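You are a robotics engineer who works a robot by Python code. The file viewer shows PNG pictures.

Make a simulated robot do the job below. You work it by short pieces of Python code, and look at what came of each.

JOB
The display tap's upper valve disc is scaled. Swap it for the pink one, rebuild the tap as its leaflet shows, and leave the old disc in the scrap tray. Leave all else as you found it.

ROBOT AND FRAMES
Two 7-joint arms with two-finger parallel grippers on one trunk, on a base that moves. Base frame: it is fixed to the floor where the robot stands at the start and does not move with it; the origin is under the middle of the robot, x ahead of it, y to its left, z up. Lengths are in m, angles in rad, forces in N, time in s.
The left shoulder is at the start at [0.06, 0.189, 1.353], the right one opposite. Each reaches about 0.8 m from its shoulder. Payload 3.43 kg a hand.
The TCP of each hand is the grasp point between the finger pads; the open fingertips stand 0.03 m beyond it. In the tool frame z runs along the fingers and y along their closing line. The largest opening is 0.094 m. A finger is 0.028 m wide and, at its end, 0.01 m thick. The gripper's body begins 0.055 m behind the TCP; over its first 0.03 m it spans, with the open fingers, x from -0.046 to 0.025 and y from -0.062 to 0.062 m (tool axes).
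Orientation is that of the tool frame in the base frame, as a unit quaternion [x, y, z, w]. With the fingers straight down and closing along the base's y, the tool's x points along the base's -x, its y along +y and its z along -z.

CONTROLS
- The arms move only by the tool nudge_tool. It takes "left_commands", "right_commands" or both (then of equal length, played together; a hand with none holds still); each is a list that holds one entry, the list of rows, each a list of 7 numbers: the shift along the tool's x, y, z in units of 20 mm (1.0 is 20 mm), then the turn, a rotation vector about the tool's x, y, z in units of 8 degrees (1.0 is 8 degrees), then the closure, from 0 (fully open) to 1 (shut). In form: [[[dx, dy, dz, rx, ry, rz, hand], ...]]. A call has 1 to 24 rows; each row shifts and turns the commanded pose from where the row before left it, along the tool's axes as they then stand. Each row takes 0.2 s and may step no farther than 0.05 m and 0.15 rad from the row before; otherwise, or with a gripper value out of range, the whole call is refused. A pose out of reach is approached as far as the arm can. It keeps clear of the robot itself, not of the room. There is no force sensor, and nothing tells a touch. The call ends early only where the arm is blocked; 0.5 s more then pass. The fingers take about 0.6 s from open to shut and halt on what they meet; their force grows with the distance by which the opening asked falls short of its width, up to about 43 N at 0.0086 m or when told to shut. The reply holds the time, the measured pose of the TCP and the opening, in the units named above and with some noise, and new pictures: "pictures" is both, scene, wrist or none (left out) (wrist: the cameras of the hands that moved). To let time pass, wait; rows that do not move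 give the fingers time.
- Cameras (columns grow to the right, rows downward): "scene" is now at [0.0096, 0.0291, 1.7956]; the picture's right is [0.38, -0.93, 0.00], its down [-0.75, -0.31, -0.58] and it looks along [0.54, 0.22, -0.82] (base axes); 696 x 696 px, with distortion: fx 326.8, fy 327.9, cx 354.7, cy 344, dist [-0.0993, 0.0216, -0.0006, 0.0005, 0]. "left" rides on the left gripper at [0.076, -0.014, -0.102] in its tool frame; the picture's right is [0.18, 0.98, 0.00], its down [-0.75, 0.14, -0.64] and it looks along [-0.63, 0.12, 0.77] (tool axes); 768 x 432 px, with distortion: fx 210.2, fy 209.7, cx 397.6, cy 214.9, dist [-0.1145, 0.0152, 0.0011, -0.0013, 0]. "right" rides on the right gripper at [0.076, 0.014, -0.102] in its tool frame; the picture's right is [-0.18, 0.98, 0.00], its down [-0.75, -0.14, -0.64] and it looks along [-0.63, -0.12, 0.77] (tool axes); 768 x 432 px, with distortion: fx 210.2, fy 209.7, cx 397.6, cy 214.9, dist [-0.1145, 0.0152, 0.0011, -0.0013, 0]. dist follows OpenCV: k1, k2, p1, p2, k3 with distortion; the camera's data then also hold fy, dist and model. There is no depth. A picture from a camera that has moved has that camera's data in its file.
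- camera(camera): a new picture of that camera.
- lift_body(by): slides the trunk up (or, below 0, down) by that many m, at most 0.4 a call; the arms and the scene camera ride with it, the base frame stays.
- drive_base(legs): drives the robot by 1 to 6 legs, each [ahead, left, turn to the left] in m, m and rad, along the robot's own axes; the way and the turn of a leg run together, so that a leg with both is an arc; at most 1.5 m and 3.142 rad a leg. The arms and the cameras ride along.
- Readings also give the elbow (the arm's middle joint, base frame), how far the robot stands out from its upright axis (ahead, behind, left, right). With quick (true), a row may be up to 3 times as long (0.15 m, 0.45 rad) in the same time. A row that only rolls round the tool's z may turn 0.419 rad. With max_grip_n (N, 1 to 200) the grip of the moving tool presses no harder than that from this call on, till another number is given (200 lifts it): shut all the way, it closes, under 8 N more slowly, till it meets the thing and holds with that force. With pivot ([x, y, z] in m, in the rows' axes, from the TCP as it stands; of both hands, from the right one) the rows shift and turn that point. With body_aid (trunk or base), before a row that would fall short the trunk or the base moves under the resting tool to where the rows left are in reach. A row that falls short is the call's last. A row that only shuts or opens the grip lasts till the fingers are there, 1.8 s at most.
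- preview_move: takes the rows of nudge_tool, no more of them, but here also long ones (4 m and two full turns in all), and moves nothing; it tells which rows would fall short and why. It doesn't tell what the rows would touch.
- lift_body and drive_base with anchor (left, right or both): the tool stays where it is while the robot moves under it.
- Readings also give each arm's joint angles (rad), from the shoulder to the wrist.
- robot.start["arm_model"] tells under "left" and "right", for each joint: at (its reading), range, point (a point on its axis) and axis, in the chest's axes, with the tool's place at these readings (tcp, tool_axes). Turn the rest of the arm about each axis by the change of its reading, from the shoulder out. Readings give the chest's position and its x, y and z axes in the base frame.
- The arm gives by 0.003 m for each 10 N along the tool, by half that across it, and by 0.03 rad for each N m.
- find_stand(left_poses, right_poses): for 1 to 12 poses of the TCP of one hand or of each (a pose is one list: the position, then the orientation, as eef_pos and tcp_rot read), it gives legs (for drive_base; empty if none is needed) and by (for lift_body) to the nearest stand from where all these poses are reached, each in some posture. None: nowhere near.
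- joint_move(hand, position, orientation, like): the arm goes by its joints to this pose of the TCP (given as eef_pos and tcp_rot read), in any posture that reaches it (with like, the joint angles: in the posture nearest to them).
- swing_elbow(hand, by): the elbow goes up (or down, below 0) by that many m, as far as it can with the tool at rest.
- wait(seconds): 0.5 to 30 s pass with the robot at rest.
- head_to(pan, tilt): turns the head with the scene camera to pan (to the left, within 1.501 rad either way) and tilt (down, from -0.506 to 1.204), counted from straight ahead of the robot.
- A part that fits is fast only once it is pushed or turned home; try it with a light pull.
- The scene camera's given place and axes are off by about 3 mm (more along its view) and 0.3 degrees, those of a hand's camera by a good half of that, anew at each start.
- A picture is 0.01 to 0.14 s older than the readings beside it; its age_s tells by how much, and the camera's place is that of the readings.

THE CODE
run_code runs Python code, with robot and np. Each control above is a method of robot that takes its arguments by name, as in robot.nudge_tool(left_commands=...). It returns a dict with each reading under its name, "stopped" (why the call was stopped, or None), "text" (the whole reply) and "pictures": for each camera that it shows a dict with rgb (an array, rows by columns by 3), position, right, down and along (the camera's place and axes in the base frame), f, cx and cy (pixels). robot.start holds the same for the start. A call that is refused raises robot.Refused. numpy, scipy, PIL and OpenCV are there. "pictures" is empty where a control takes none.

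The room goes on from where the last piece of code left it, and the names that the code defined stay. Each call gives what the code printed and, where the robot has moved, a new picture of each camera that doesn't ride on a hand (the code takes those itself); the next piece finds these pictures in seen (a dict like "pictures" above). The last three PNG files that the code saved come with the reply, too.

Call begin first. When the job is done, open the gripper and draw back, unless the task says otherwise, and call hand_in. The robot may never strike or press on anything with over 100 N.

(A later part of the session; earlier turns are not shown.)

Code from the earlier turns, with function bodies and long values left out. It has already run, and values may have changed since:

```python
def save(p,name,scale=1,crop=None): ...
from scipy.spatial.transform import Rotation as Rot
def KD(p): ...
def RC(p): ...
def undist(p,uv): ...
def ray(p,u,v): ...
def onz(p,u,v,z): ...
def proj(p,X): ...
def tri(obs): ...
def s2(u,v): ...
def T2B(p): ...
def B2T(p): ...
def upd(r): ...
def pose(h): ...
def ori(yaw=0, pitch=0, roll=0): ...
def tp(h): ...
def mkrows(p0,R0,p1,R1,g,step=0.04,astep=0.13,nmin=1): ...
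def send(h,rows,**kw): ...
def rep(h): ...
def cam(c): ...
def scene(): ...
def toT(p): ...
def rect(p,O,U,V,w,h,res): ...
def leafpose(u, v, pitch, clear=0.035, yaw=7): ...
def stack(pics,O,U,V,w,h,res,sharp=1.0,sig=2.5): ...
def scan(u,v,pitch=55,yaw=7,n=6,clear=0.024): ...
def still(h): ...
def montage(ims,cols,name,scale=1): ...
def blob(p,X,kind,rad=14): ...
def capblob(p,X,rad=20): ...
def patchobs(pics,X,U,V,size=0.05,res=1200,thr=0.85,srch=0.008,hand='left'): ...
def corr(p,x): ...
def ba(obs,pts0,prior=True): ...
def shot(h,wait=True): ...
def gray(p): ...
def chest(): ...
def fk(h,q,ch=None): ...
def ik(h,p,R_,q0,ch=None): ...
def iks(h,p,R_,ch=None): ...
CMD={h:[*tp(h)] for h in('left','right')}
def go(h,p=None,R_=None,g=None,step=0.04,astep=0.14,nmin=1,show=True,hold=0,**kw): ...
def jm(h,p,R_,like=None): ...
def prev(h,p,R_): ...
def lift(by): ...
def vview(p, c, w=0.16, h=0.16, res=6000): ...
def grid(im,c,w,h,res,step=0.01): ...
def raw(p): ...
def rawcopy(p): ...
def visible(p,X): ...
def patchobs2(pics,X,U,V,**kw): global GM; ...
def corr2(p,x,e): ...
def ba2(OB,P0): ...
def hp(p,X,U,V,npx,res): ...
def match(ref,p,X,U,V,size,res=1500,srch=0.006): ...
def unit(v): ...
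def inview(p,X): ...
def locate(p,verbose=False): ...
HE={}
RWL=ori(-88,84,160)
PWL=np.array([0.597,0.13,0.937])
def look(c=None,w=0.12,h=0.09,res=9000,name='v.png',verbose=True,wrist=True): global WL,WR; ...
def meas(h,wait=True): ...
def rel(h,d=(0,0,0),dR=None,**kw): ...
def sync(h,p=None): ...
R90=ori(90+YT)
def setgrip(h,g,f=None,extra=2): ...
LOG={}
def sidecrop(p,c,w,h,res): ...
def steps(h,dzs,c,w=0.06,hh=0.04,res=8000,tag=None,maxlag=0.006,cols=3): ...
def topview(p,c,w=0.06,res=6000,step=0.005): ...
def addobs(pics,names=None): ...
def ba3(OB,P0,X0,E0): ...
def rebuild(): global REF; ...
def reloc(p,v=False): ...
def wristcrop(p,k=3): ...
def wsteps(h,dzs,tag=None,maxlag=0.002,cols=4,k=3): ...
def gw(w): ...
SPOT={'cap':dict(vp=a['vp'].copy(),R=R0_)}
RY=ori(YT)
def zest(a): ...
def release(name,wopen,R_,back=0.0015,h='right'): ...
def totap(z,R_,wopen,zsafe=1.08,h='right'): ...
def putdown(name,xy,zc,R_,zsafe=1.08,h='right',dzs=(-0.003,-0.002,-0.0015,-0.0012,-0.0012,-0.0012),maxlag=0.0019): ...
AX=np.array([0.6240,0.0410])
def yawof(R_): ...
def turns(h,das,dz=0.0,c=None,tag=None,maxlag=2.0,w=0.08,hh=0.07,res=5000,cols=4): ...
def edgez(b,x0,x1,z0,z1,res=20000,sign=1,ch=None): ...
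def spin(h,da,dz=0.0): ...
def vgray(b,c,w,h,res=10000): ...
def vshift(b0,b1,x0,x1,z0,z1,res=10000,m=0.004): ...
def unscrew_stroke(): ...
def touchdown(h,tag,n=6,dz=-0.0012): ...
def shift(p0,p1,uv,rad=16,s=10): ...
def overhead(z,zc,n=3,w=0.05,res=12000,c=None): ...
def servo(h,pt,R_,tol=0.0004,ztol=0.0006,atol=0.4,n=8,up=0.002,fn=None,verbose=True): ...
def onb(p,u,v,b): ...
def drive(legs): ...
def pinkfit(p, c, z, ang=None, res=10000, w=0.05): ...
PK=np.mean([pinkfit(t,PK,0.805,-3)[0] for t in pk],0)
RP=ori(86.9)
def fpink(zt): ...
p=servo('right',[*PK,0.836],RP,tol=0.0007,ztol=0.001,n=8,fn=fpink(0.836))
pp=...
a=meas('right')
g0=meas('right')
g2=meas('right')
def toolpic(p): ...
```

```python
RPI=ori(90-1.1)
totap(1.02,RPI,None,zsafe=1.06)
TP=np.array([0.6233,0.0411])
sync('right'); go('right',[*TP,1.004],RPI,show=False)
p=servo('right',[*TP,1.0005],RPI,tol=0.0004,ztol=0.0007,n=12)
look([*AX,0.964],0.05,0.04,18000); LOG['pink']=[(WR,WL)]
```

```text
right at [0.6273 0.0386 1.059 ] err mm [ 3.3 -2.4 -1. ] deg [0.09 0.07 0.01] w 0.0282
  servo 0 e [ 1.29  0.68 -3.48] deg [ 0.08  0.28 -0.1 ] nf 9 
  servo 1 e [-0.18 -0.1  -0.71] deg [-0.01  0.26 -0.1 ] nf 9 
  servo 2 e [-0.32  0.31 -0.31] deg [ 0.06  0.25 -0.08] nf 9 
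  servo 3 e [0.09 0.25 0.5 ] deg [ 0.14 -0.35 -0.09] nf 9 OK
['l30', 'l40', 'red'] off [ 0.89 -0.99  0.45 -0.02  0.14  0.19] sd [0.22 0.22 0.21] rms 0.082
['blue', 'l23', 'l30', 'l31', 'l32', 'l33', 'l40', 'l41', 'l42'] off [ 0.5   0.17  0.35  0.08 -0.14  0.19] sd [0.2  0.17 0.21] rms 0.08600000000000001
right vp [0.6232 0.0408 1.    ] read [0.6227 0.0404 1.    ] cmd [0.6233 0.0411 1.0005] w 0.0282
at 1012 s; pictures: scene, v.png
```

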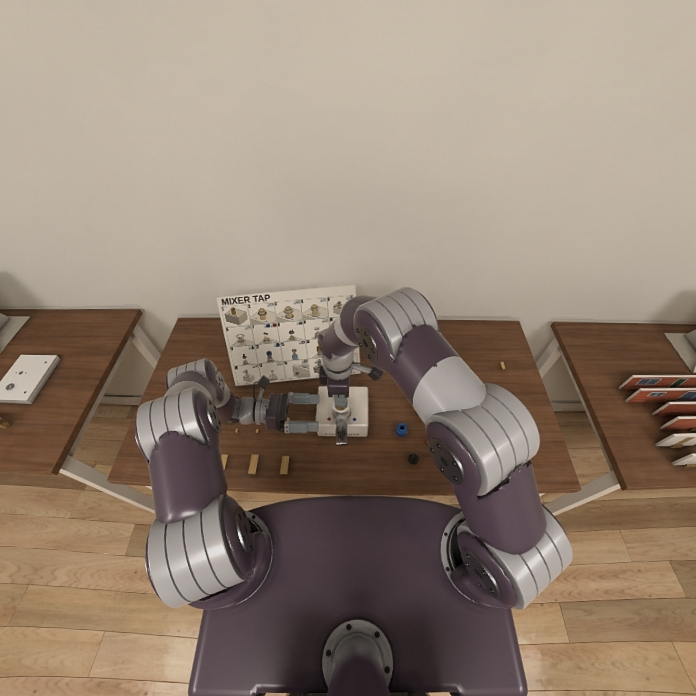

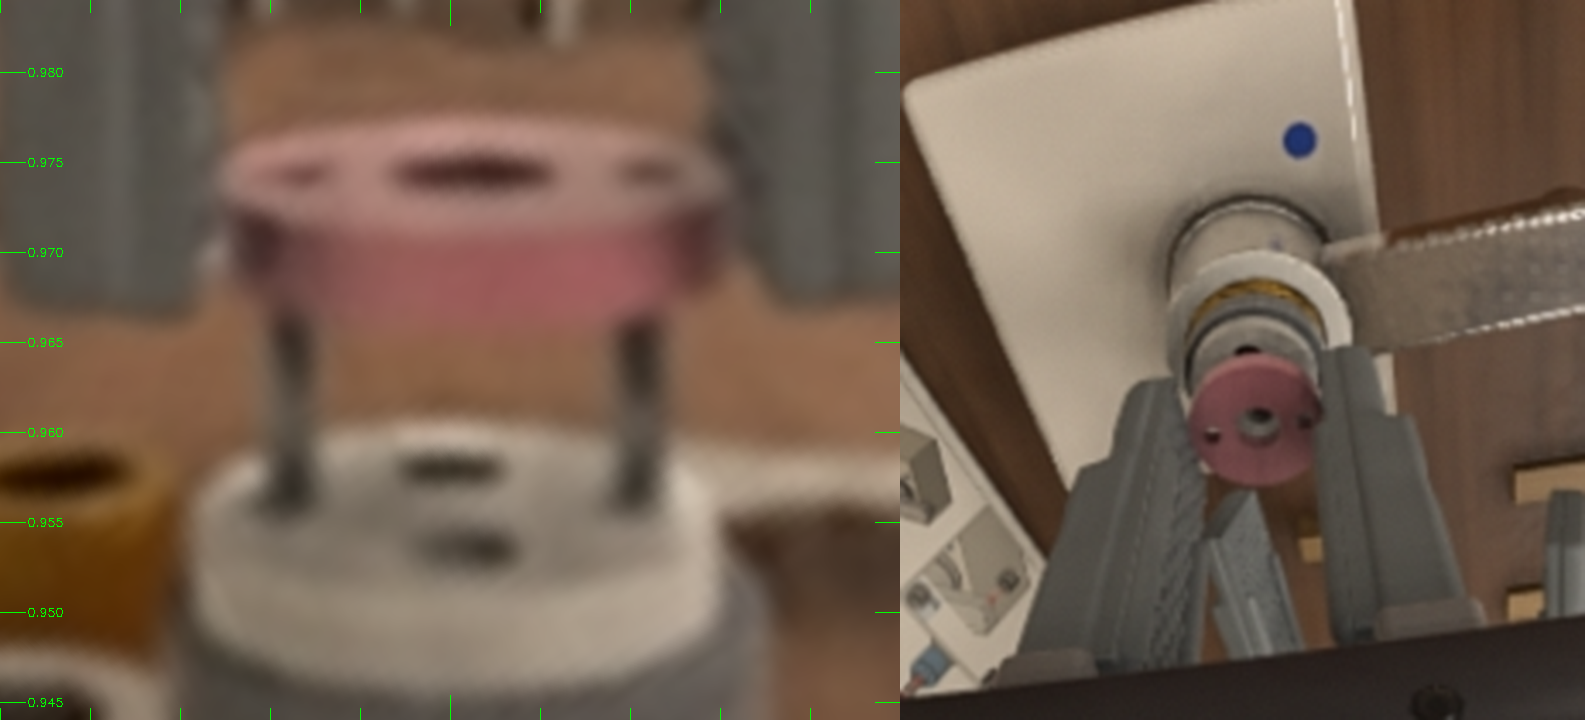

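```python
rel('right',(0.0003,-0.0001,0))
steps('right',[-0.002,-0.0015,-0.0015,-0.002],[*AX,0.960],w=0.05,hh=0.045,res=9000,tag='pink',maxlag=0.0015,cols=4)
```

```text
cmd z 0.9985 vp [0.6242 0.0403 0.9984] lag [-0.6  0.7  0.1] w 0.0282 tilt [-0.08  0.4   0.1 ]
cmd z 0.9970 vp [0.6241 0.0403 0.9969] lag [-0.5  0.7  0.1] w 0.0282 tilt [-0.03  0.38  0.09]
cmd z 0.9955 vp [0.6241 0.0415 0.9955] lag [-0.5 -0.5 -0. ] w 0.0282 tilt [-0.11  0.29  0.04]
cmd z 0.9935 vp [0.6243 0.0409 0.9942] lag [-0.7  0.1 -0.7] w 0.0282 tilt [-0.04  0.3   0.08]
at 1017 s; pictures: scene, m.png
```

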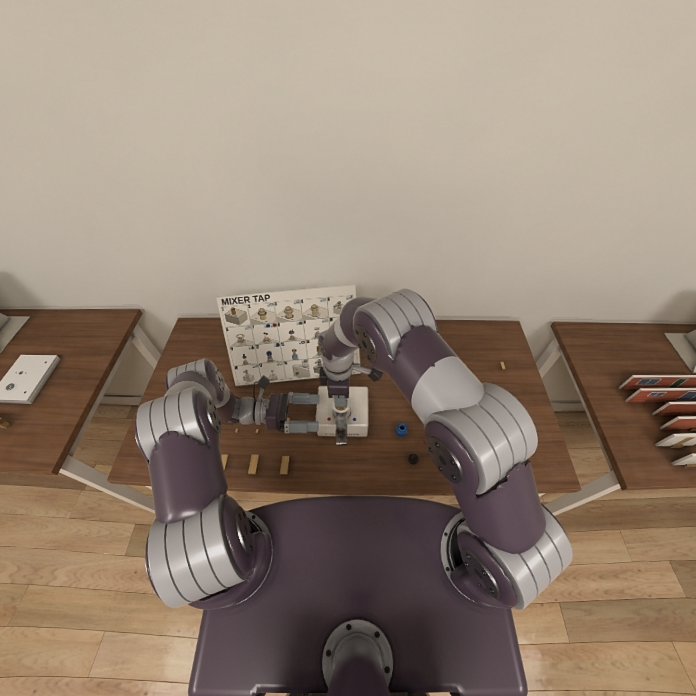

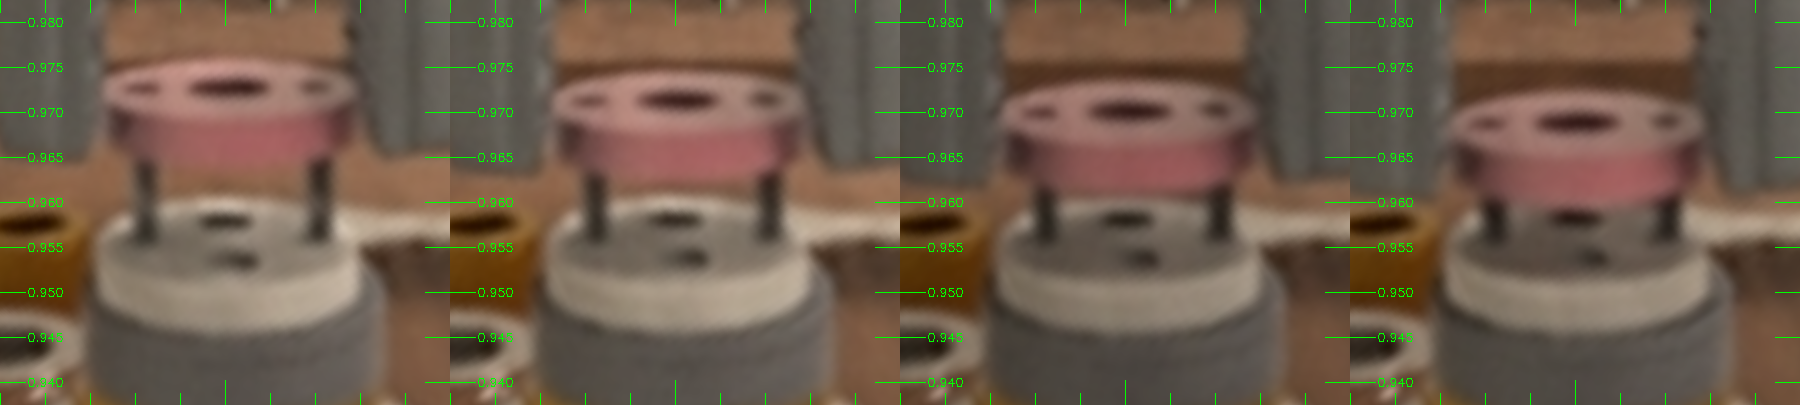

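```python
rel('right',(-0.0002,0,0))
steps('right',[-0.003,-0.003,-0.0015,-0.0012],[*AX,0.958],w=0.05,hh=0.045,res=9000,tag='pink',maxlag=0.0017,cols=4)
```

```text
cmd z 0.9905 vp [0.6244 0.0407 0.9908] lag [-1.   0.3 -0.3] w 0.0282 tilt [-0.11  0.31  0.12]
cmd z 0.9875 vp [0.6236 0.0407 0.9883] lag [-0.2  0.3 -0.8] w 0.0282 tilt [-0.08  0.41  0.12]
cmd z 0.9860 vp [0.6245 0.0409 0.9864] lag [-1.1  0.1 -0.4] w 0.0282 tilt [-0.11  0.29  0.07]
cmd z 0.9848 vp [0.6243 0.0408 0.9862] lag [-0.9  0.2 -1.4] w 0.0282 tilt [-0.09  0.11  0.14]
at 1022 s; pictures: scene, m.png
```

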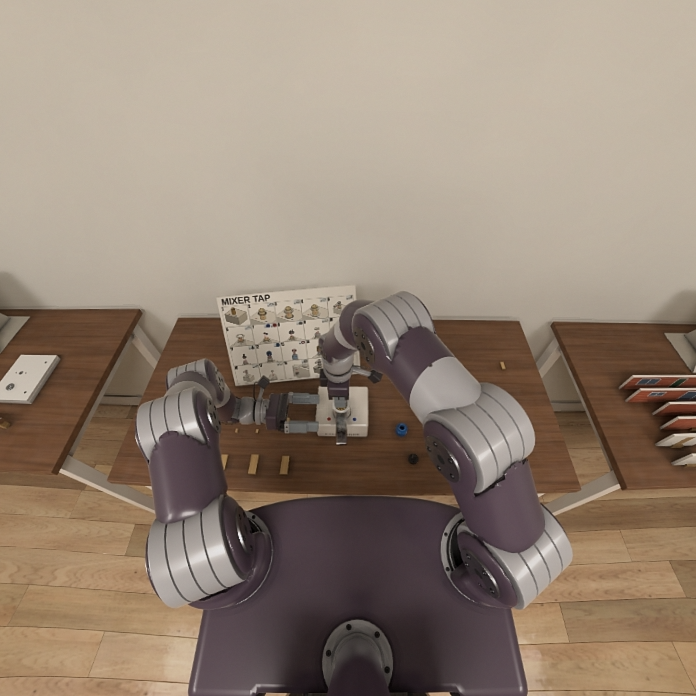

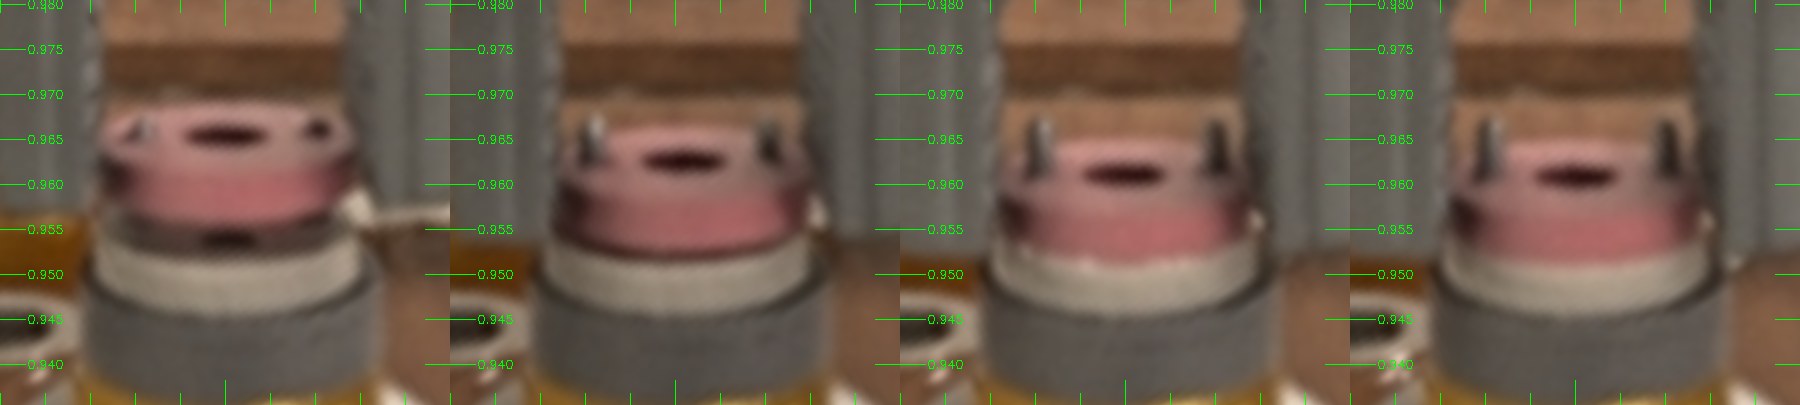

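```python
rel('right',(0,0,0.0008),nmin=2)
setgrip('right',gw(0.042),None,3)
rel('right',(0,0,0.03),nmin=3)
b=meas('left'); save(sidecrop(b,[*AX,0.953],0.06,0.05,14000),'v.png')
sync('right'); ts=overhead(1.016,0.961); LOG['pinktop']=ts
for t in ts: print(pinkfit(t,AX,0.961,-1))
```

```text
right width 0.042
(array([0.6228, 0.041 ]), np.float64(-1.765838601178049), np.float32(0.8847752))
(array([0.6229, 0.0409]), np.float64(-1.4252295306656), np.float32(0.8740904))
(array([0.6229, 0.0409]), np.float64(-1.1129992621100502), np.float32(0.86671114))
at 1030 s; pictures: scene, v.png, m.png
```

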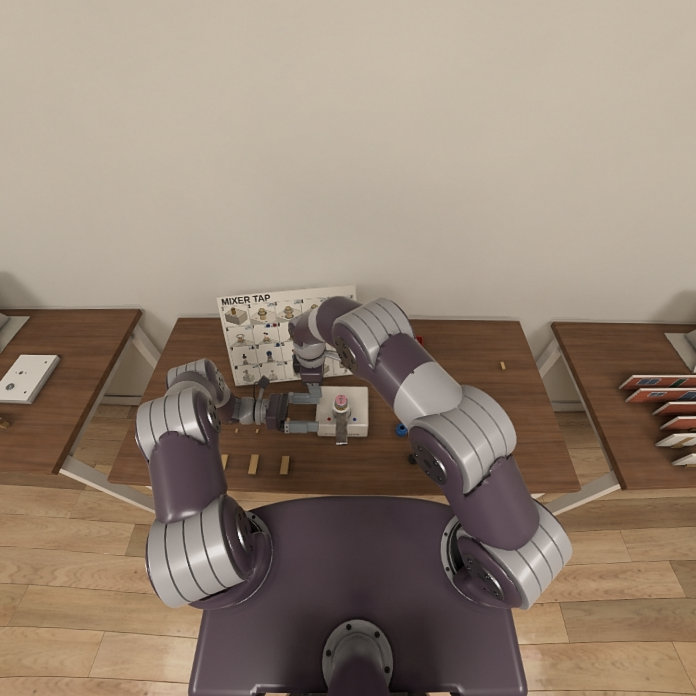

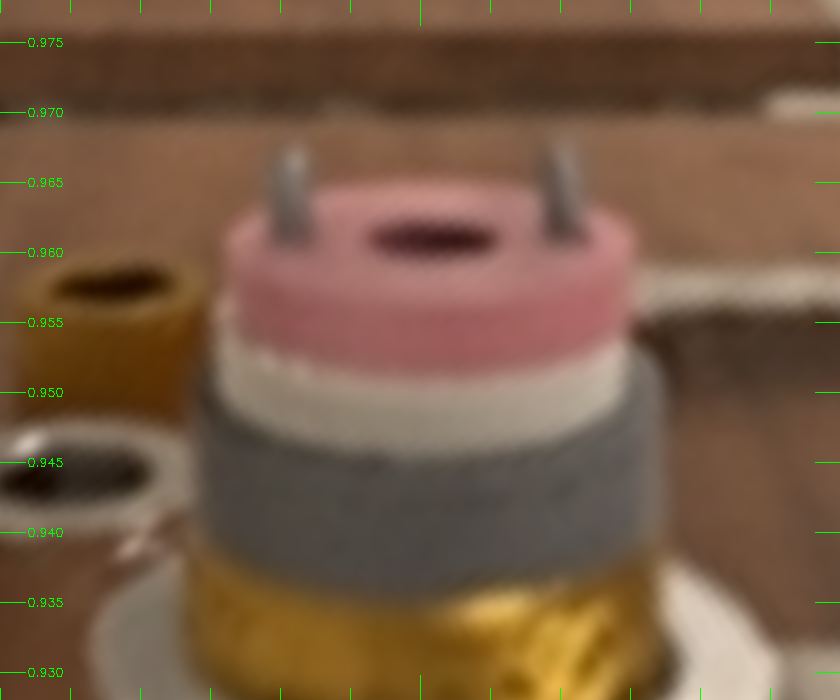

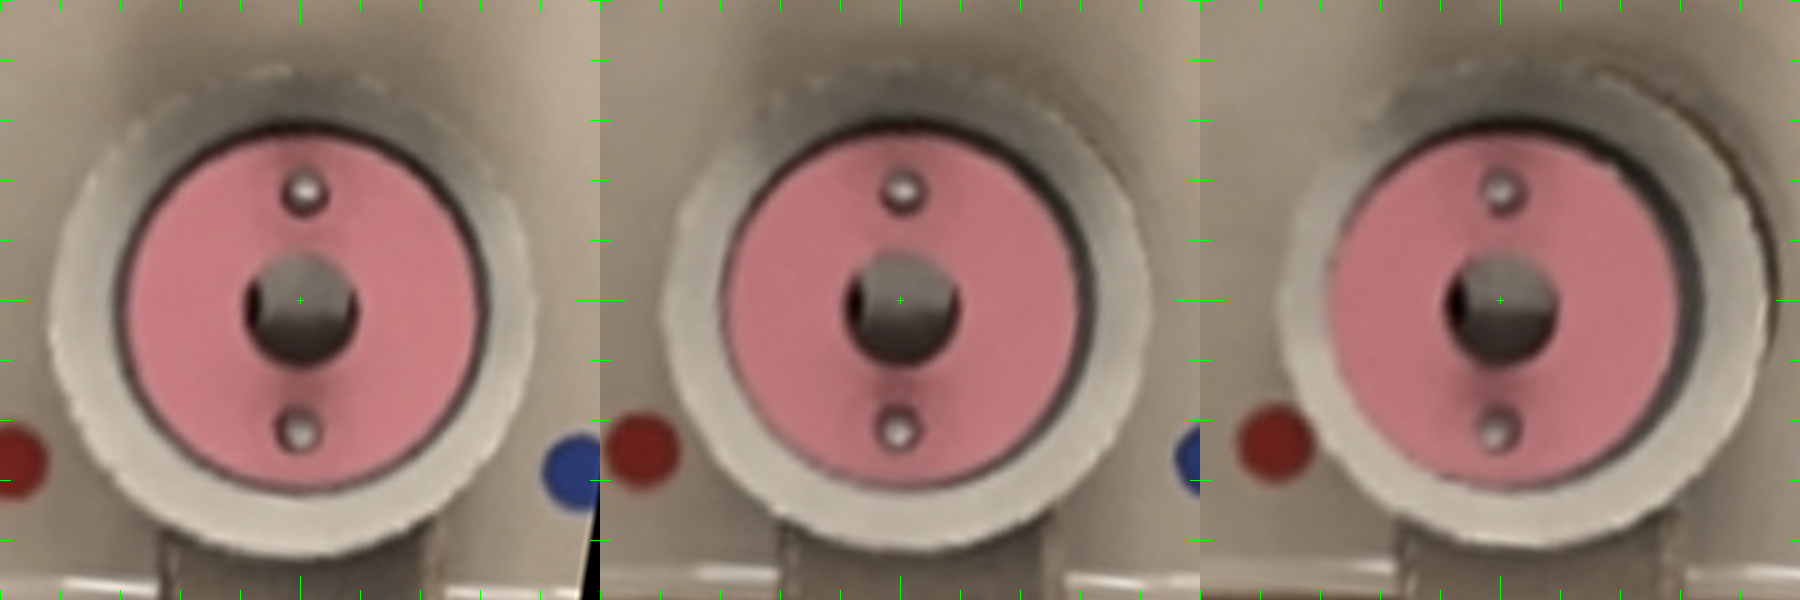

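```python
def pickup(name,ztop,size,force,dz=0.0,zsafe=1.06,h='right'):
    s=SPOT[name]; ref=s['pics'][1]; R_=s['R']; tgt=s['vp'].copy(); tgt[2]+=dz
    X=np.array([*ref['vp'][:2],ztop+ (ref['vp'][2]-s['vp'][2])]); U=np.array([0,-1.,0]);V=np.array([1.,0,0])
    p=CMD[h][0].copy(); p[2]=max(p[2],zsafe); go(h,p,show=False,g=gw(s['wopen']))
    go(h,[tgt[0],min(tgt[1],-0.16),zsafe],R_,show=False); go(h,[*tgt[:2],zsafe],R_,show=False)
    zh=ztop+0.045
    go(h,[*tgt[:2],zh+0.01],R_,show=False); sync(h); go(h,[*tgt[:2],zh],R_,show=False)
    servo(h,[*tgt[:2],zh],R_,tol=0.0015,ztol=0.002,n=4,verbose=False)
    go(h,tgt+[0,0,0.003],R_,show=False,nmin=4)
    def fn(p):
        z=p['vp'][2] if p['nf']>=2 else (p['vp'][2]+p['tp'][2])/2
        q=dict(p); q['position']=p['position']+[0,0,z-p['vp'][2]+(ref['vp'][2]-s['vp'][2])]
        Y,c=match(ref,q,X,U,V,size,res=3000,srch=0.006)
        if Y is None or c<0.6: print('   match poor',c); return tgt-p['vp']
        return np.array([*(Y[:2]-p['vp'][:2]),tgt[2]+0.0003-z])
    p=servo(h,tgt,R_,tol=0.0006,ztol=0.0007,n=10,fn=fn)
    return p
p=pickup('stem',0.8085,0.03,20)
montage([wristcrop(SPOT['stem']['pics'][1],4),wristcrop(p,4)],2,'m.png')
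```

```text
right at [ 0.5131 -0.1671  0.8615] err mm [-1.4 -3.9 -2. ] deg [0.   0.   0.32] w 0.0241
  servo 0 e [ 0.2  -0.57 -0.41] deg [ 0.03  0.16 -0.16] nf 3 OK
  servo 0 e [ 2.19 -0.38 -3.84] deg [ 0.05  0.14 -0.08] nf 3 
  servo 1 e [-0.44 -0.06  0.96] deg [ 0.04  0.17 -0.21] nf 4 
  servo 2 e [-0.13 -0.09  0.11] deg [ 0.09  0.14 -0.24] nf 4 OK
at 1041 s; pictures: scene, m.png
```

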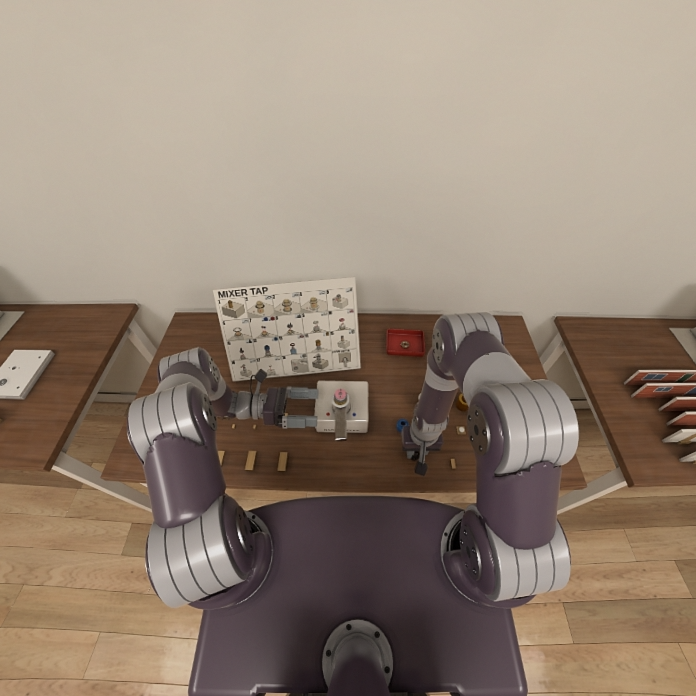

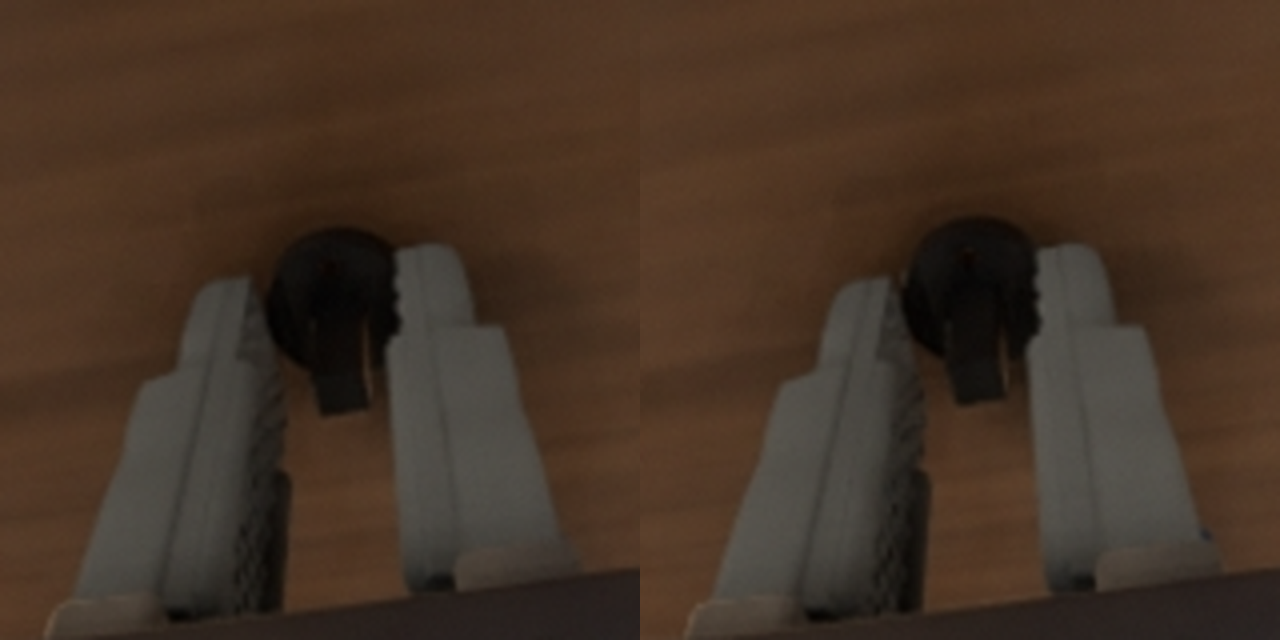

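```python
ref=SPOT['stem']['pics'][1]; print(p['vp'],ref['vp'],SPOT['stem']['vp'],SPOT['stem']['pics'][0]['vp'])
p=servo('right',ref['vp'],RY,tol=0.0005,ztol=0.0007,n=10)
print(shift(ref,p,(392,166),9).round(2))
montage([wristcrop(ref,4),wristcrop(p,4)],2,'m.png')
```

```text
[ 0.5162 -0.1633  0.8441] [ 0.5143 -0.1634  0.8437] [ 0.5145 -0.1632  0.8439] [ 0.5145 -0.1632  0.8439]
  servo 0 e [-1.93 -0.05 -0.42] deg [ 0.09  0.14 -0.24] nf 4 
  servo 1 e [-0.33 -0.08  0.08] deg [ 0.1   0.18 -0.21] nf 3 OK
[-0.29 -0.57  0.91]
at 1043 s; pictures: scene, m.png
```

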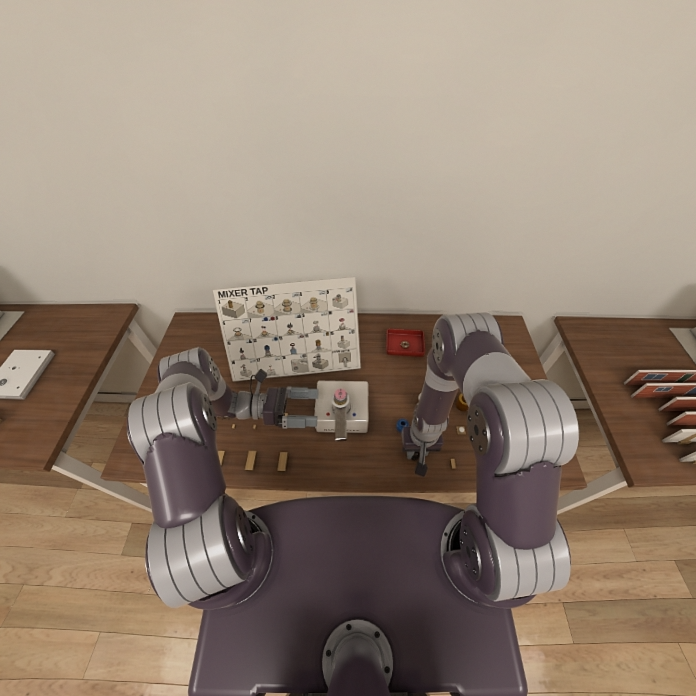

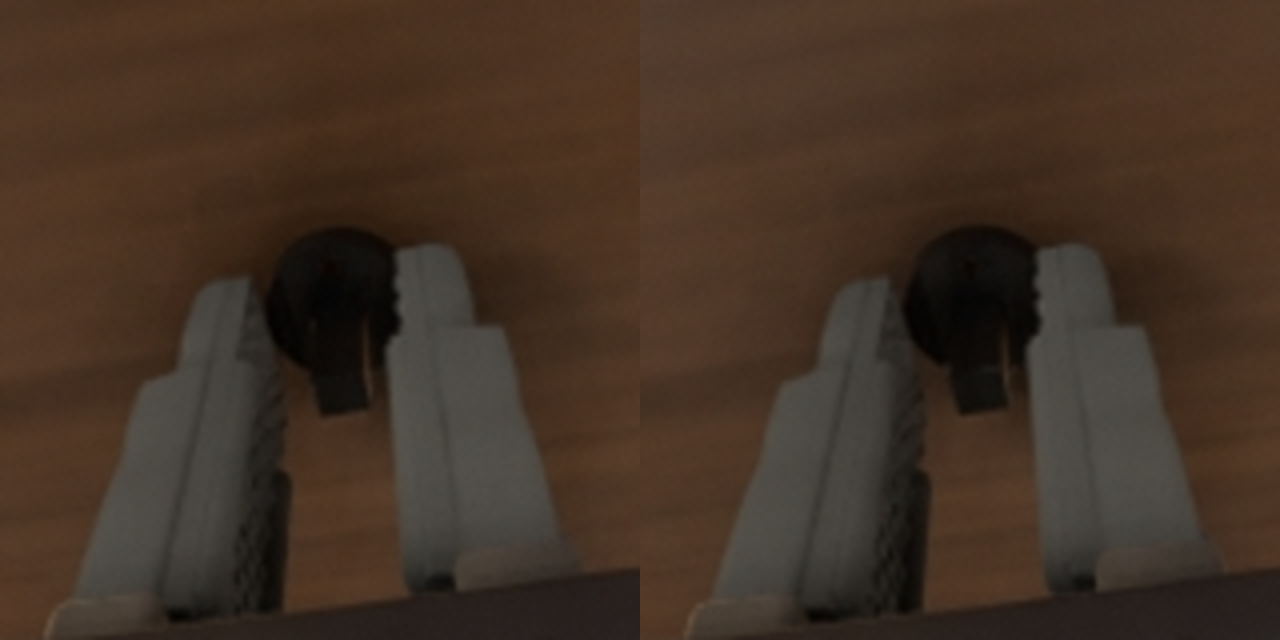

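```python
setgrip('right',1.0,20,5)
rel('right',(0,0,0.03),nmin=3)
RS=ori(-1.2)
totap(1.03,RS,None,zsafe=1.06)
sync('right'); go('right',[0.6240,0.0410,1.018],RS,show=False)
p=servo('right',[0.6240,0.0410,1.0155],RS,tol=0.0004,ztol=0.0008,n=12)
look([*AX,0.968],0.05,0.04,18000); LOG['stem2']=[(WR,WL)]
```

```text
right width 0.0079
  servo 0 e [-0.13 -0.05 -1.45] deg [0.07 0.01 0.05] nf 6 
  servo 1 e [-0.32 -0.61 -0.97] deg [0.07 0.03 0.04] nf 6 
  servo 2 e [-0.56  0.19 -1.19] deg [ 0.1  -0.02  0.05] nf 6 
  servo 3 e [-0.16  0.22 -0.83] deg [ 0.09 -0.02  0.05] nf 6 
  servo 4 e [-0.35  0.2  -0.95] deg [ 0.09 -0.02  0.05] nf 6 
  servo 5 e [-0.29 -0.43 -0.99] deg [-0.4  -0.05  0.05] nf 6 
  servo 6 e [-0.53 -0.11 -0.39] deg [-0.36 -0.05  0.06] nf 6 
  servo 7 e [-0.9   0.81 -0.81] deg [-0.35 -0.06  0.04] nf 6 
  servo 8 e [-0.36 -0.57 -0.23] deg [ 0.19 -0.17  0.03] nf 6 
  servo 9 e [-0.42 -0.54 -0.36] deg [ 0.19 -0.17  0.03] nf 6 
  servo 10 e [-0.43 -0.61  0.6 ] deg [ 0.21 -0.12  0.04] nf 6 
  servo 11 e [ 0.19 -0.34 -0.34] deg [-0.25  0.3   0.04] nf 6 OK
['l30', 'l40', 'red'] off [ 0.86 -1.    0.49 -0.02  0.14  0.2 ] sd [0.22 0.22 0.21] rms 0.082
['blue', 'l00', 'l01', 'l02', 'rbar', 'red'] off [-0.66 -0.15  1.36  0.47 -0.17 -0.08] sd [0.19 0.21 0.19] rms 0.06999999999999999
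right vp [0.6239 0.0413 1.0158] read [0.6234 0.0416 1.0156] cmd [0.624  0.041  1.0155] w 0.0079
at 1068 s; pictures: scene, v.png
```

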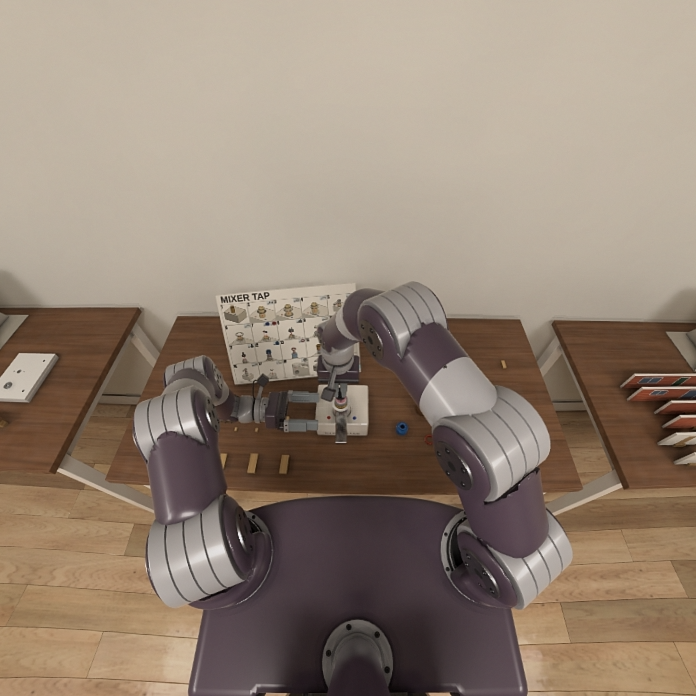

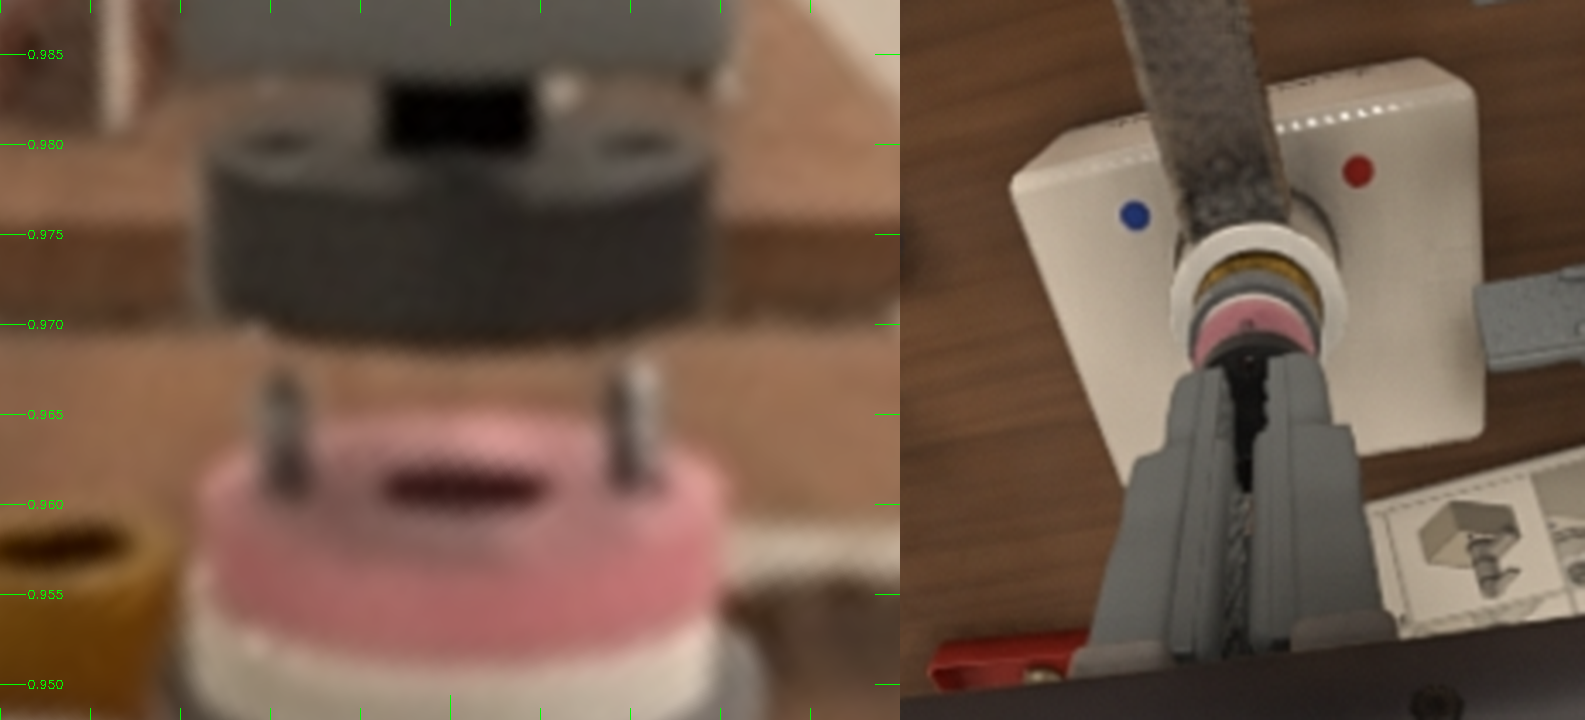

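```python
steps('right',[-0.003,-0.002,-0.002,-0.002,-0.0015,-0.0012],[*AX,0.962],w=0.05,hh=0.045,res=9000,tag='stem2',maxlag=0.0016,cols=3)
```

```text
cmd z 1.0125 vp [0.623  0.0413 1.0124] lag [ 1.  -0.3  0.1] w 0.0079 tilt [ 0.28 -0.27 -0.03]
cmd z 1.0105 vp [0.6238 0.0413 1.0104] lag [ 0.2 -0.3  0.1] w 0.0079 tilt [ 0.28 -0.34 -0.02]
cmd z 1.0085 vp [0.6238 0.0406 1.0086] lag [ 0.2  0.4 -0.1] w 0.0079 tilt [ 0.26 -0.28 -0.05]
cmd z 1.0065 vp [0.6242 0.0404 1.0067] lag [-0.2  0.6 -0.2] w 0.0079 tilt [ 0.31 -0.2  -0.01]
cmd z 1.0050 vp [0.6241 0.0405 1.0047] lag [-0.1  0.5  0.3] w 0.0079 tilt [ 0.3  -0.25 -0.01]
cmd z 1.0038 vp [0.6234 0.0407 1.0046] lag [ 0.6  0.3 -0.8] w 0.0079 tilt [ 0.26 -0.29 -0.06]
at 1076 s; pictures: scene, m.png
```

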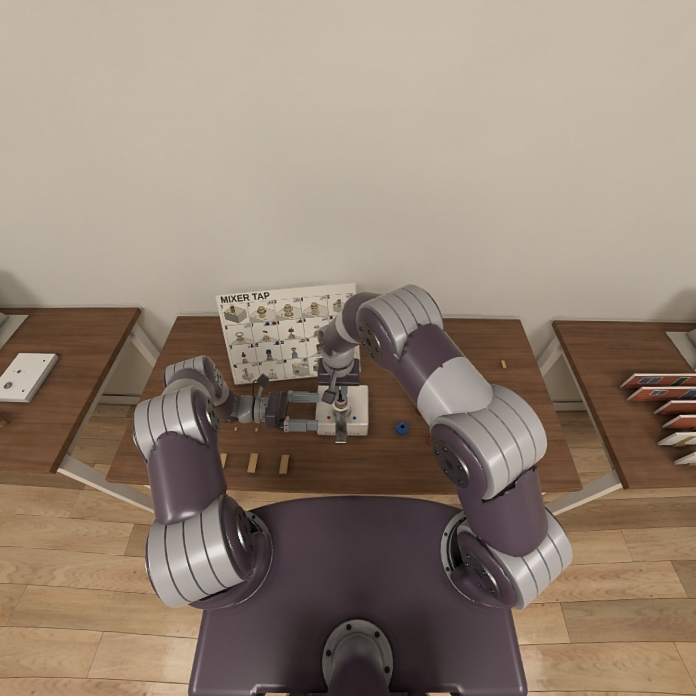

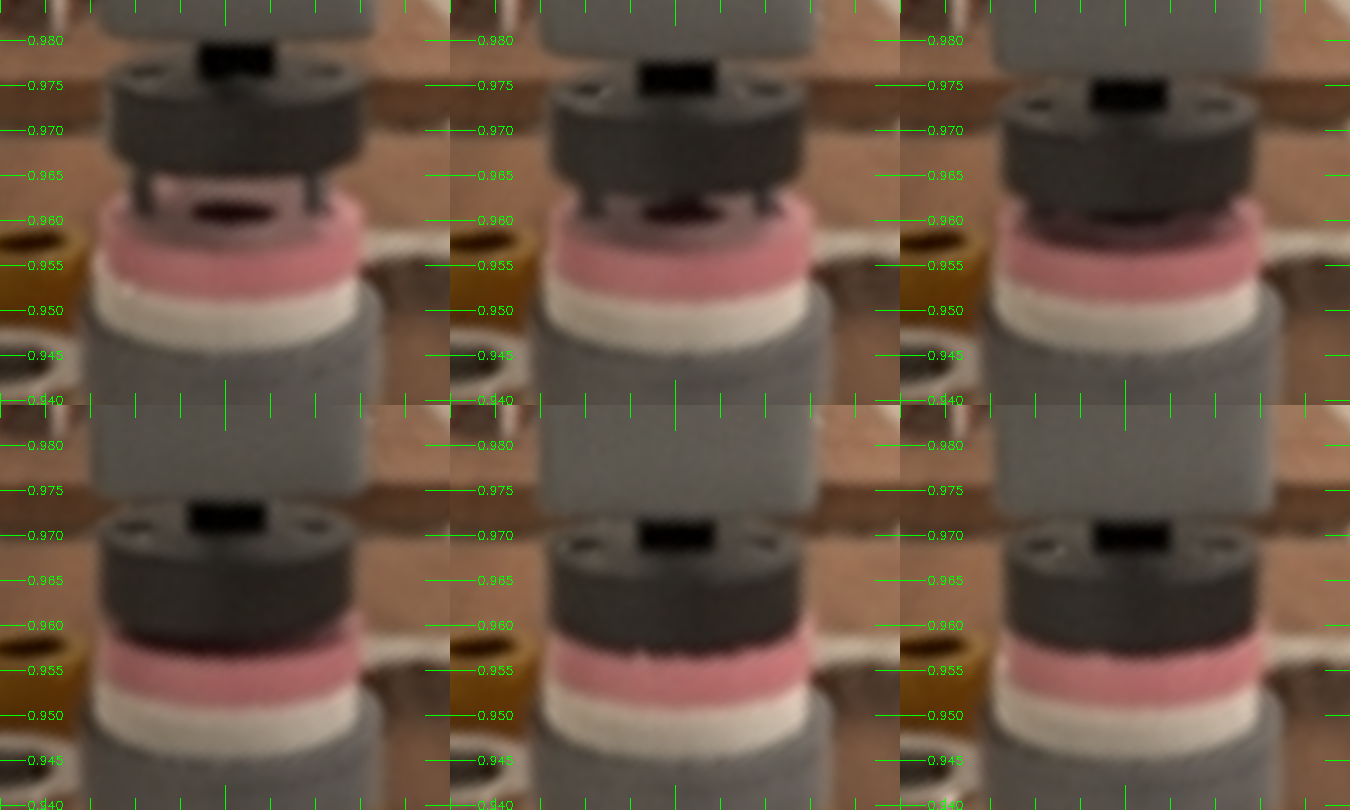

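```python
rel('right',(0,0,-0.0012),nmin=2); rel('right',(0.0003,0,0.0015),nmin=2)
setgrip('right',gw(0.024),None,3)
rel('right',(0,0,0.035),nmin=3)
b=meas('left'); save(sidecrop(b,[*AX,0.965],0.06,0.07,11000),'v.png')
def pickup(name,ztop,dz=0.0,zsafe=1.06,h='right',fn=None):
    s=SPOT[name]; ref=s['pics'][1]; R_=s['R']; tgt=(ref['vp'] if ref['nf']>=2 else s['vp']).copy(); tgt[2]+=dz
    p=CMD[h][0].copy(); p[2]=max(p[2],zsafe); go(h,p,show=False,g=gw(s['wopen']))
    go(h,[tgt[0],min(tgt[1],-0.16),zsafe],R_,show=False); go(h,[*tgt[:2],zsafe],R_,show=False)
    zh=ztop+0.045
    go(h,[*tgt[:2],zh+0.01],R_,show=False); sync(h); go(h,[*tgt[:2],zh],R_,show=False)
    servo(h,[*tgt[:2],zh],R_,tol=0.0015,ztol=0.002,n=4,verbose=False)
    go(h,tgt+[0,0,0.003],R_,show=False,nmin=4)
    p=servo(h,tgt,R_,tol=0.0006,ztol=0.0007,n=10,fn=fn)
    montage([wristcrop(ref,4),wristcrop(p,4)],2,'m.png')
    return p
p=pickup('housing',0.827)
print(shift(SPOT['housing']['pics'][1],p,(394,190),22).round(2))
```

```text
right width 0.0237
  servo 0 e [-0.    0.63 -0.68] deg [-0.19  0.09 -0.21] nf 5 OK
  servo 0 e [-0.43  0.01 -4.75] deg [-0.12  0.18 -0.15] nf 4 
  servo 1 e [ 0.29 -0.08 -0.29] deg [-0.28  0.14 -0.19] nf 3 OK
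[-0.87 -0.16  0.97]
at 1090 s; pictures: scene, v.png, m.png
```

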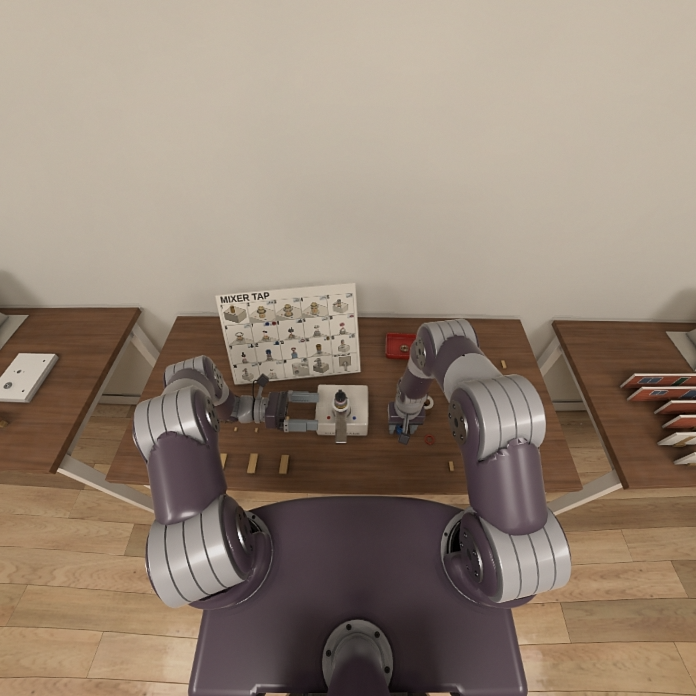

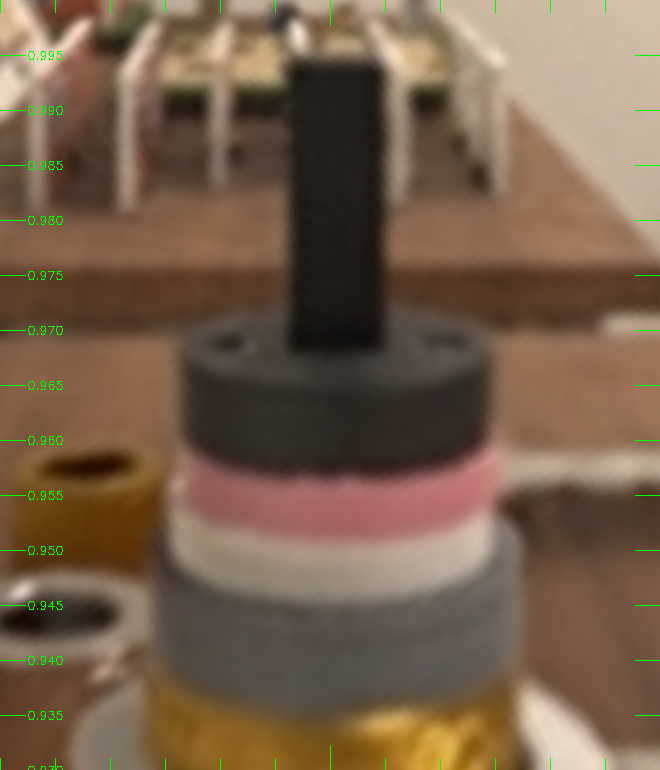

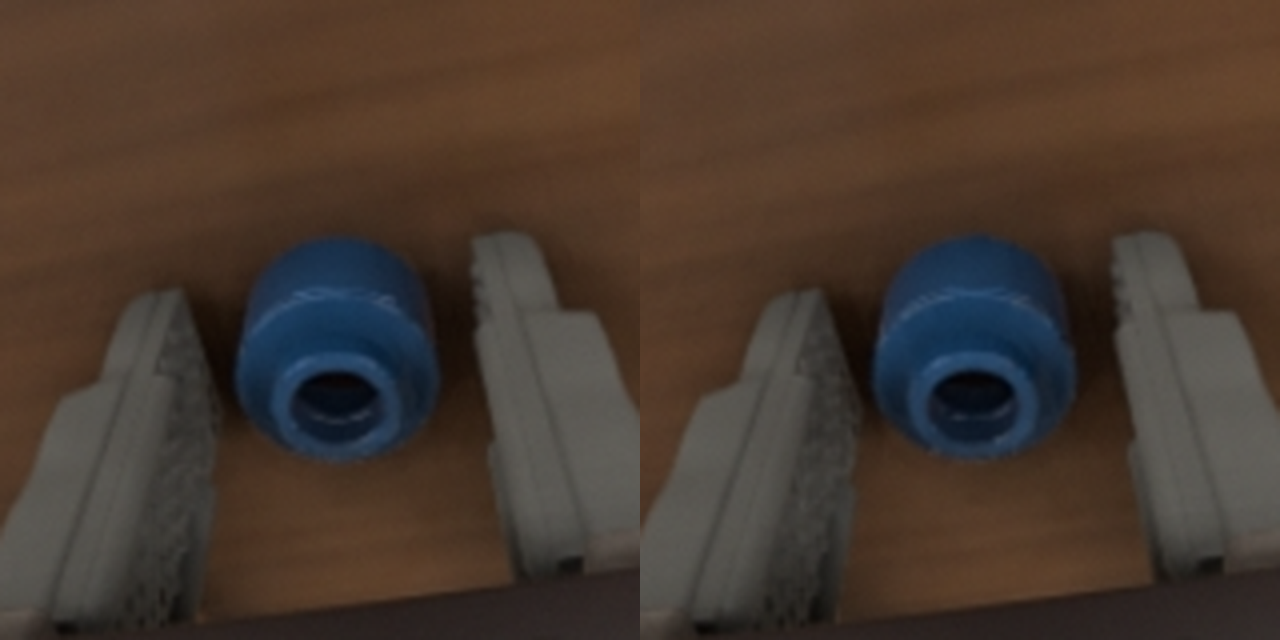

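```python
setgrip('right',1.0,35,4)
rel('right',(0,0,0.03),nmin=3)
def twoviews(z,c,w=0.06,hh=0.05,res=12000,R0=None,R1=None,xy=None):
    ims=[]; xy=AX if xy is None else xy
    for R_ in (RY if R0 is None else R0,R90 if R1 is None else R1):
        go('right',[*xy,z+0.004],R_,show=False); sync('right'); go('right',[*xy,z],R_,show=False)
        a=meas('right'); b=meas('left',False); print('vp',a['vp'],'tilt',np.degrees(Rot.from_matrix(a['vR']@R_.T).as_rotvec()).round(2),a['nf'])
        ims.append(sidecrop(b,[*a['vp'][:2],c],w,hh,res))
    montage(ims,2,'m.png'); return a
totap(1.05,RY,None,zsafe=1.06)
a=twoviews(1.036,1.0,0.06,0.05,14000)
print('in-hand px vs extraction',shift(LOG['housing'][-1][0],a,(394,195),14).round(2))
```

```text
right width 0.0329
vp [0.6234 0.0407 1.036 ] tilt [ 0.01 -0.25  0.19] 6
vp [0.6246 0.0408 1.0369] tilt [ 0.13 -0.06  0.31] 8
in-hand px vs extraction [0.13 1.14 0.97]
at 1103 s; pictures: scene, m.png
```

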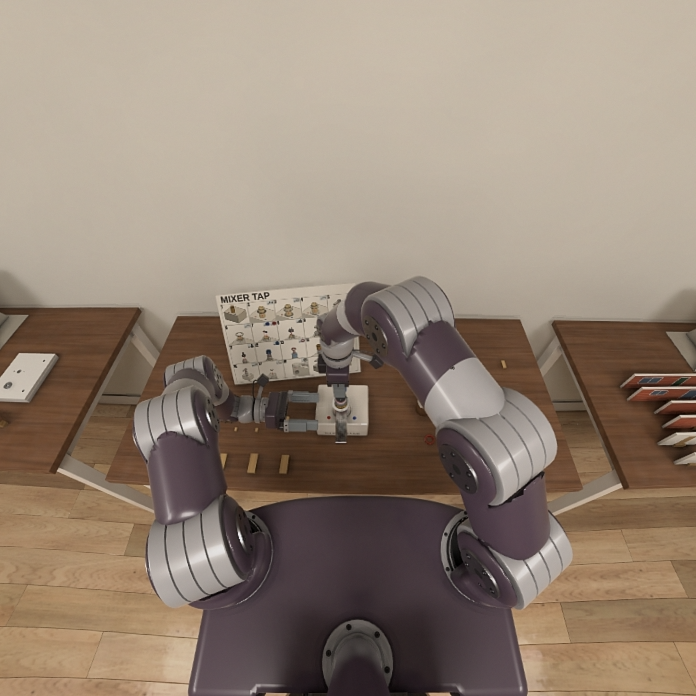

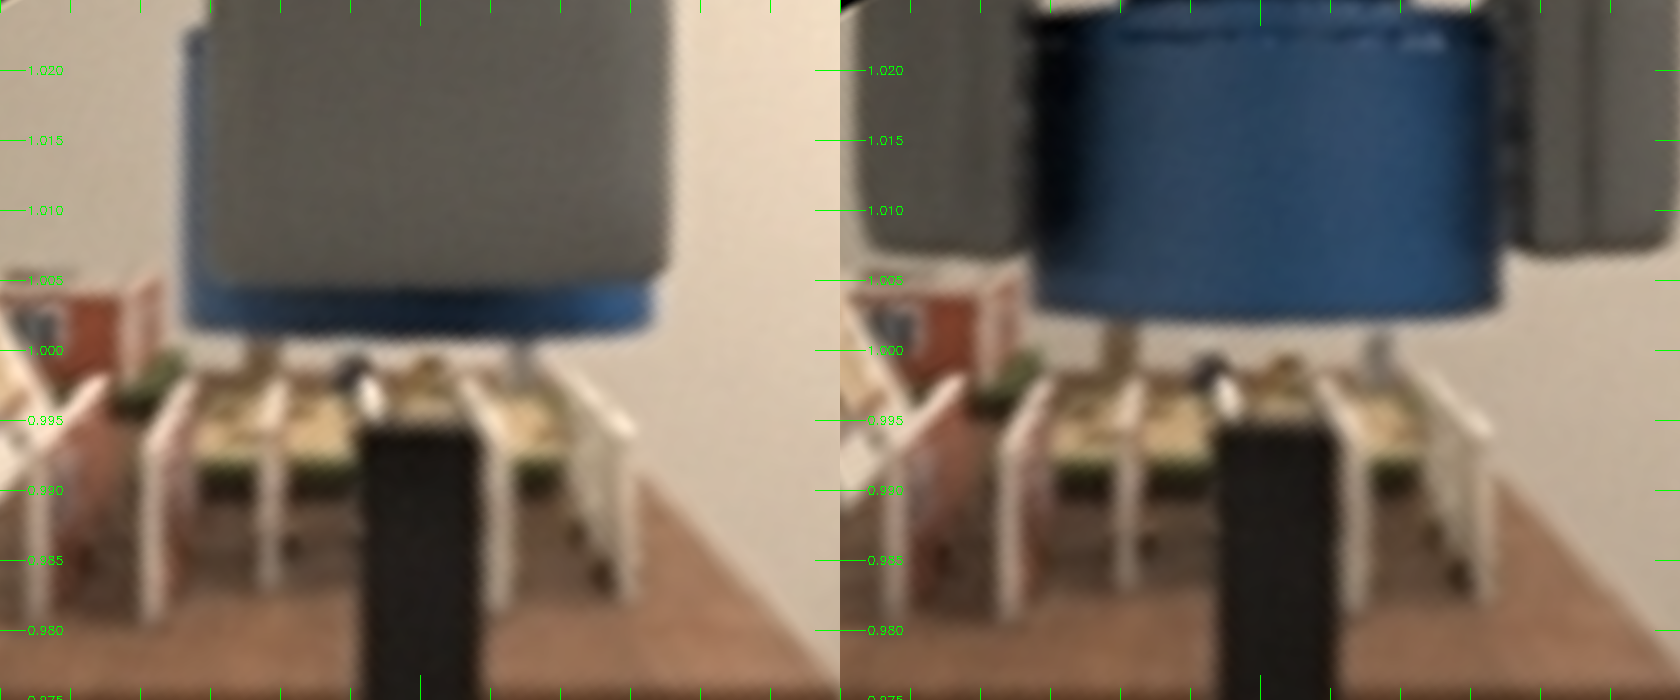

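```python
TH_=np.array([0.6238,0.0409])
sync('right',a); go('right',[*TH_,1.012],R90,show=False,nmin=4)
p=servo('right',[*TH_,1.0062],R90,tol=0.0004,ztol=0.001,atol=0.3,n=12)
LOG['housing2']=[]
steps('right',[-0.002,-0.003,-0.003,-0.003,-0.003,-0.003],[*AX,0.962],w=0.05,hh=0.05,res=9000,tag='housing2',maxlag=0.0016,cols=3)
```

```text
servo 0 e [-0.77  0.52 -5.1 ] deg [-0.2   0.14 -0.35] nf 9 
  servo 1 e [ 0.35  0.39 -0.42] deg [-0.13  0.03  0.11] nf 9 
  servo 2 e [ 0.16  0.21 -0.21] deg [-0.13  0.03  0.11] nf 9 OK
cmd z 1.0042 vp [0.6236 0.0409 1.0043] lag [ 0.2  0.  -0.1] w 0.0329 tilt [ 0.11 -0.08 -0.16]
cmd z 1.0012 vp [0.6237 0.041  1.003 ] lag [ 0.1 -0.1 -1.8] w 0.0329 tilt [ 0.04  0.05 -0.18]
lag limit
at 1110 s; pictures: scene, m.png
```

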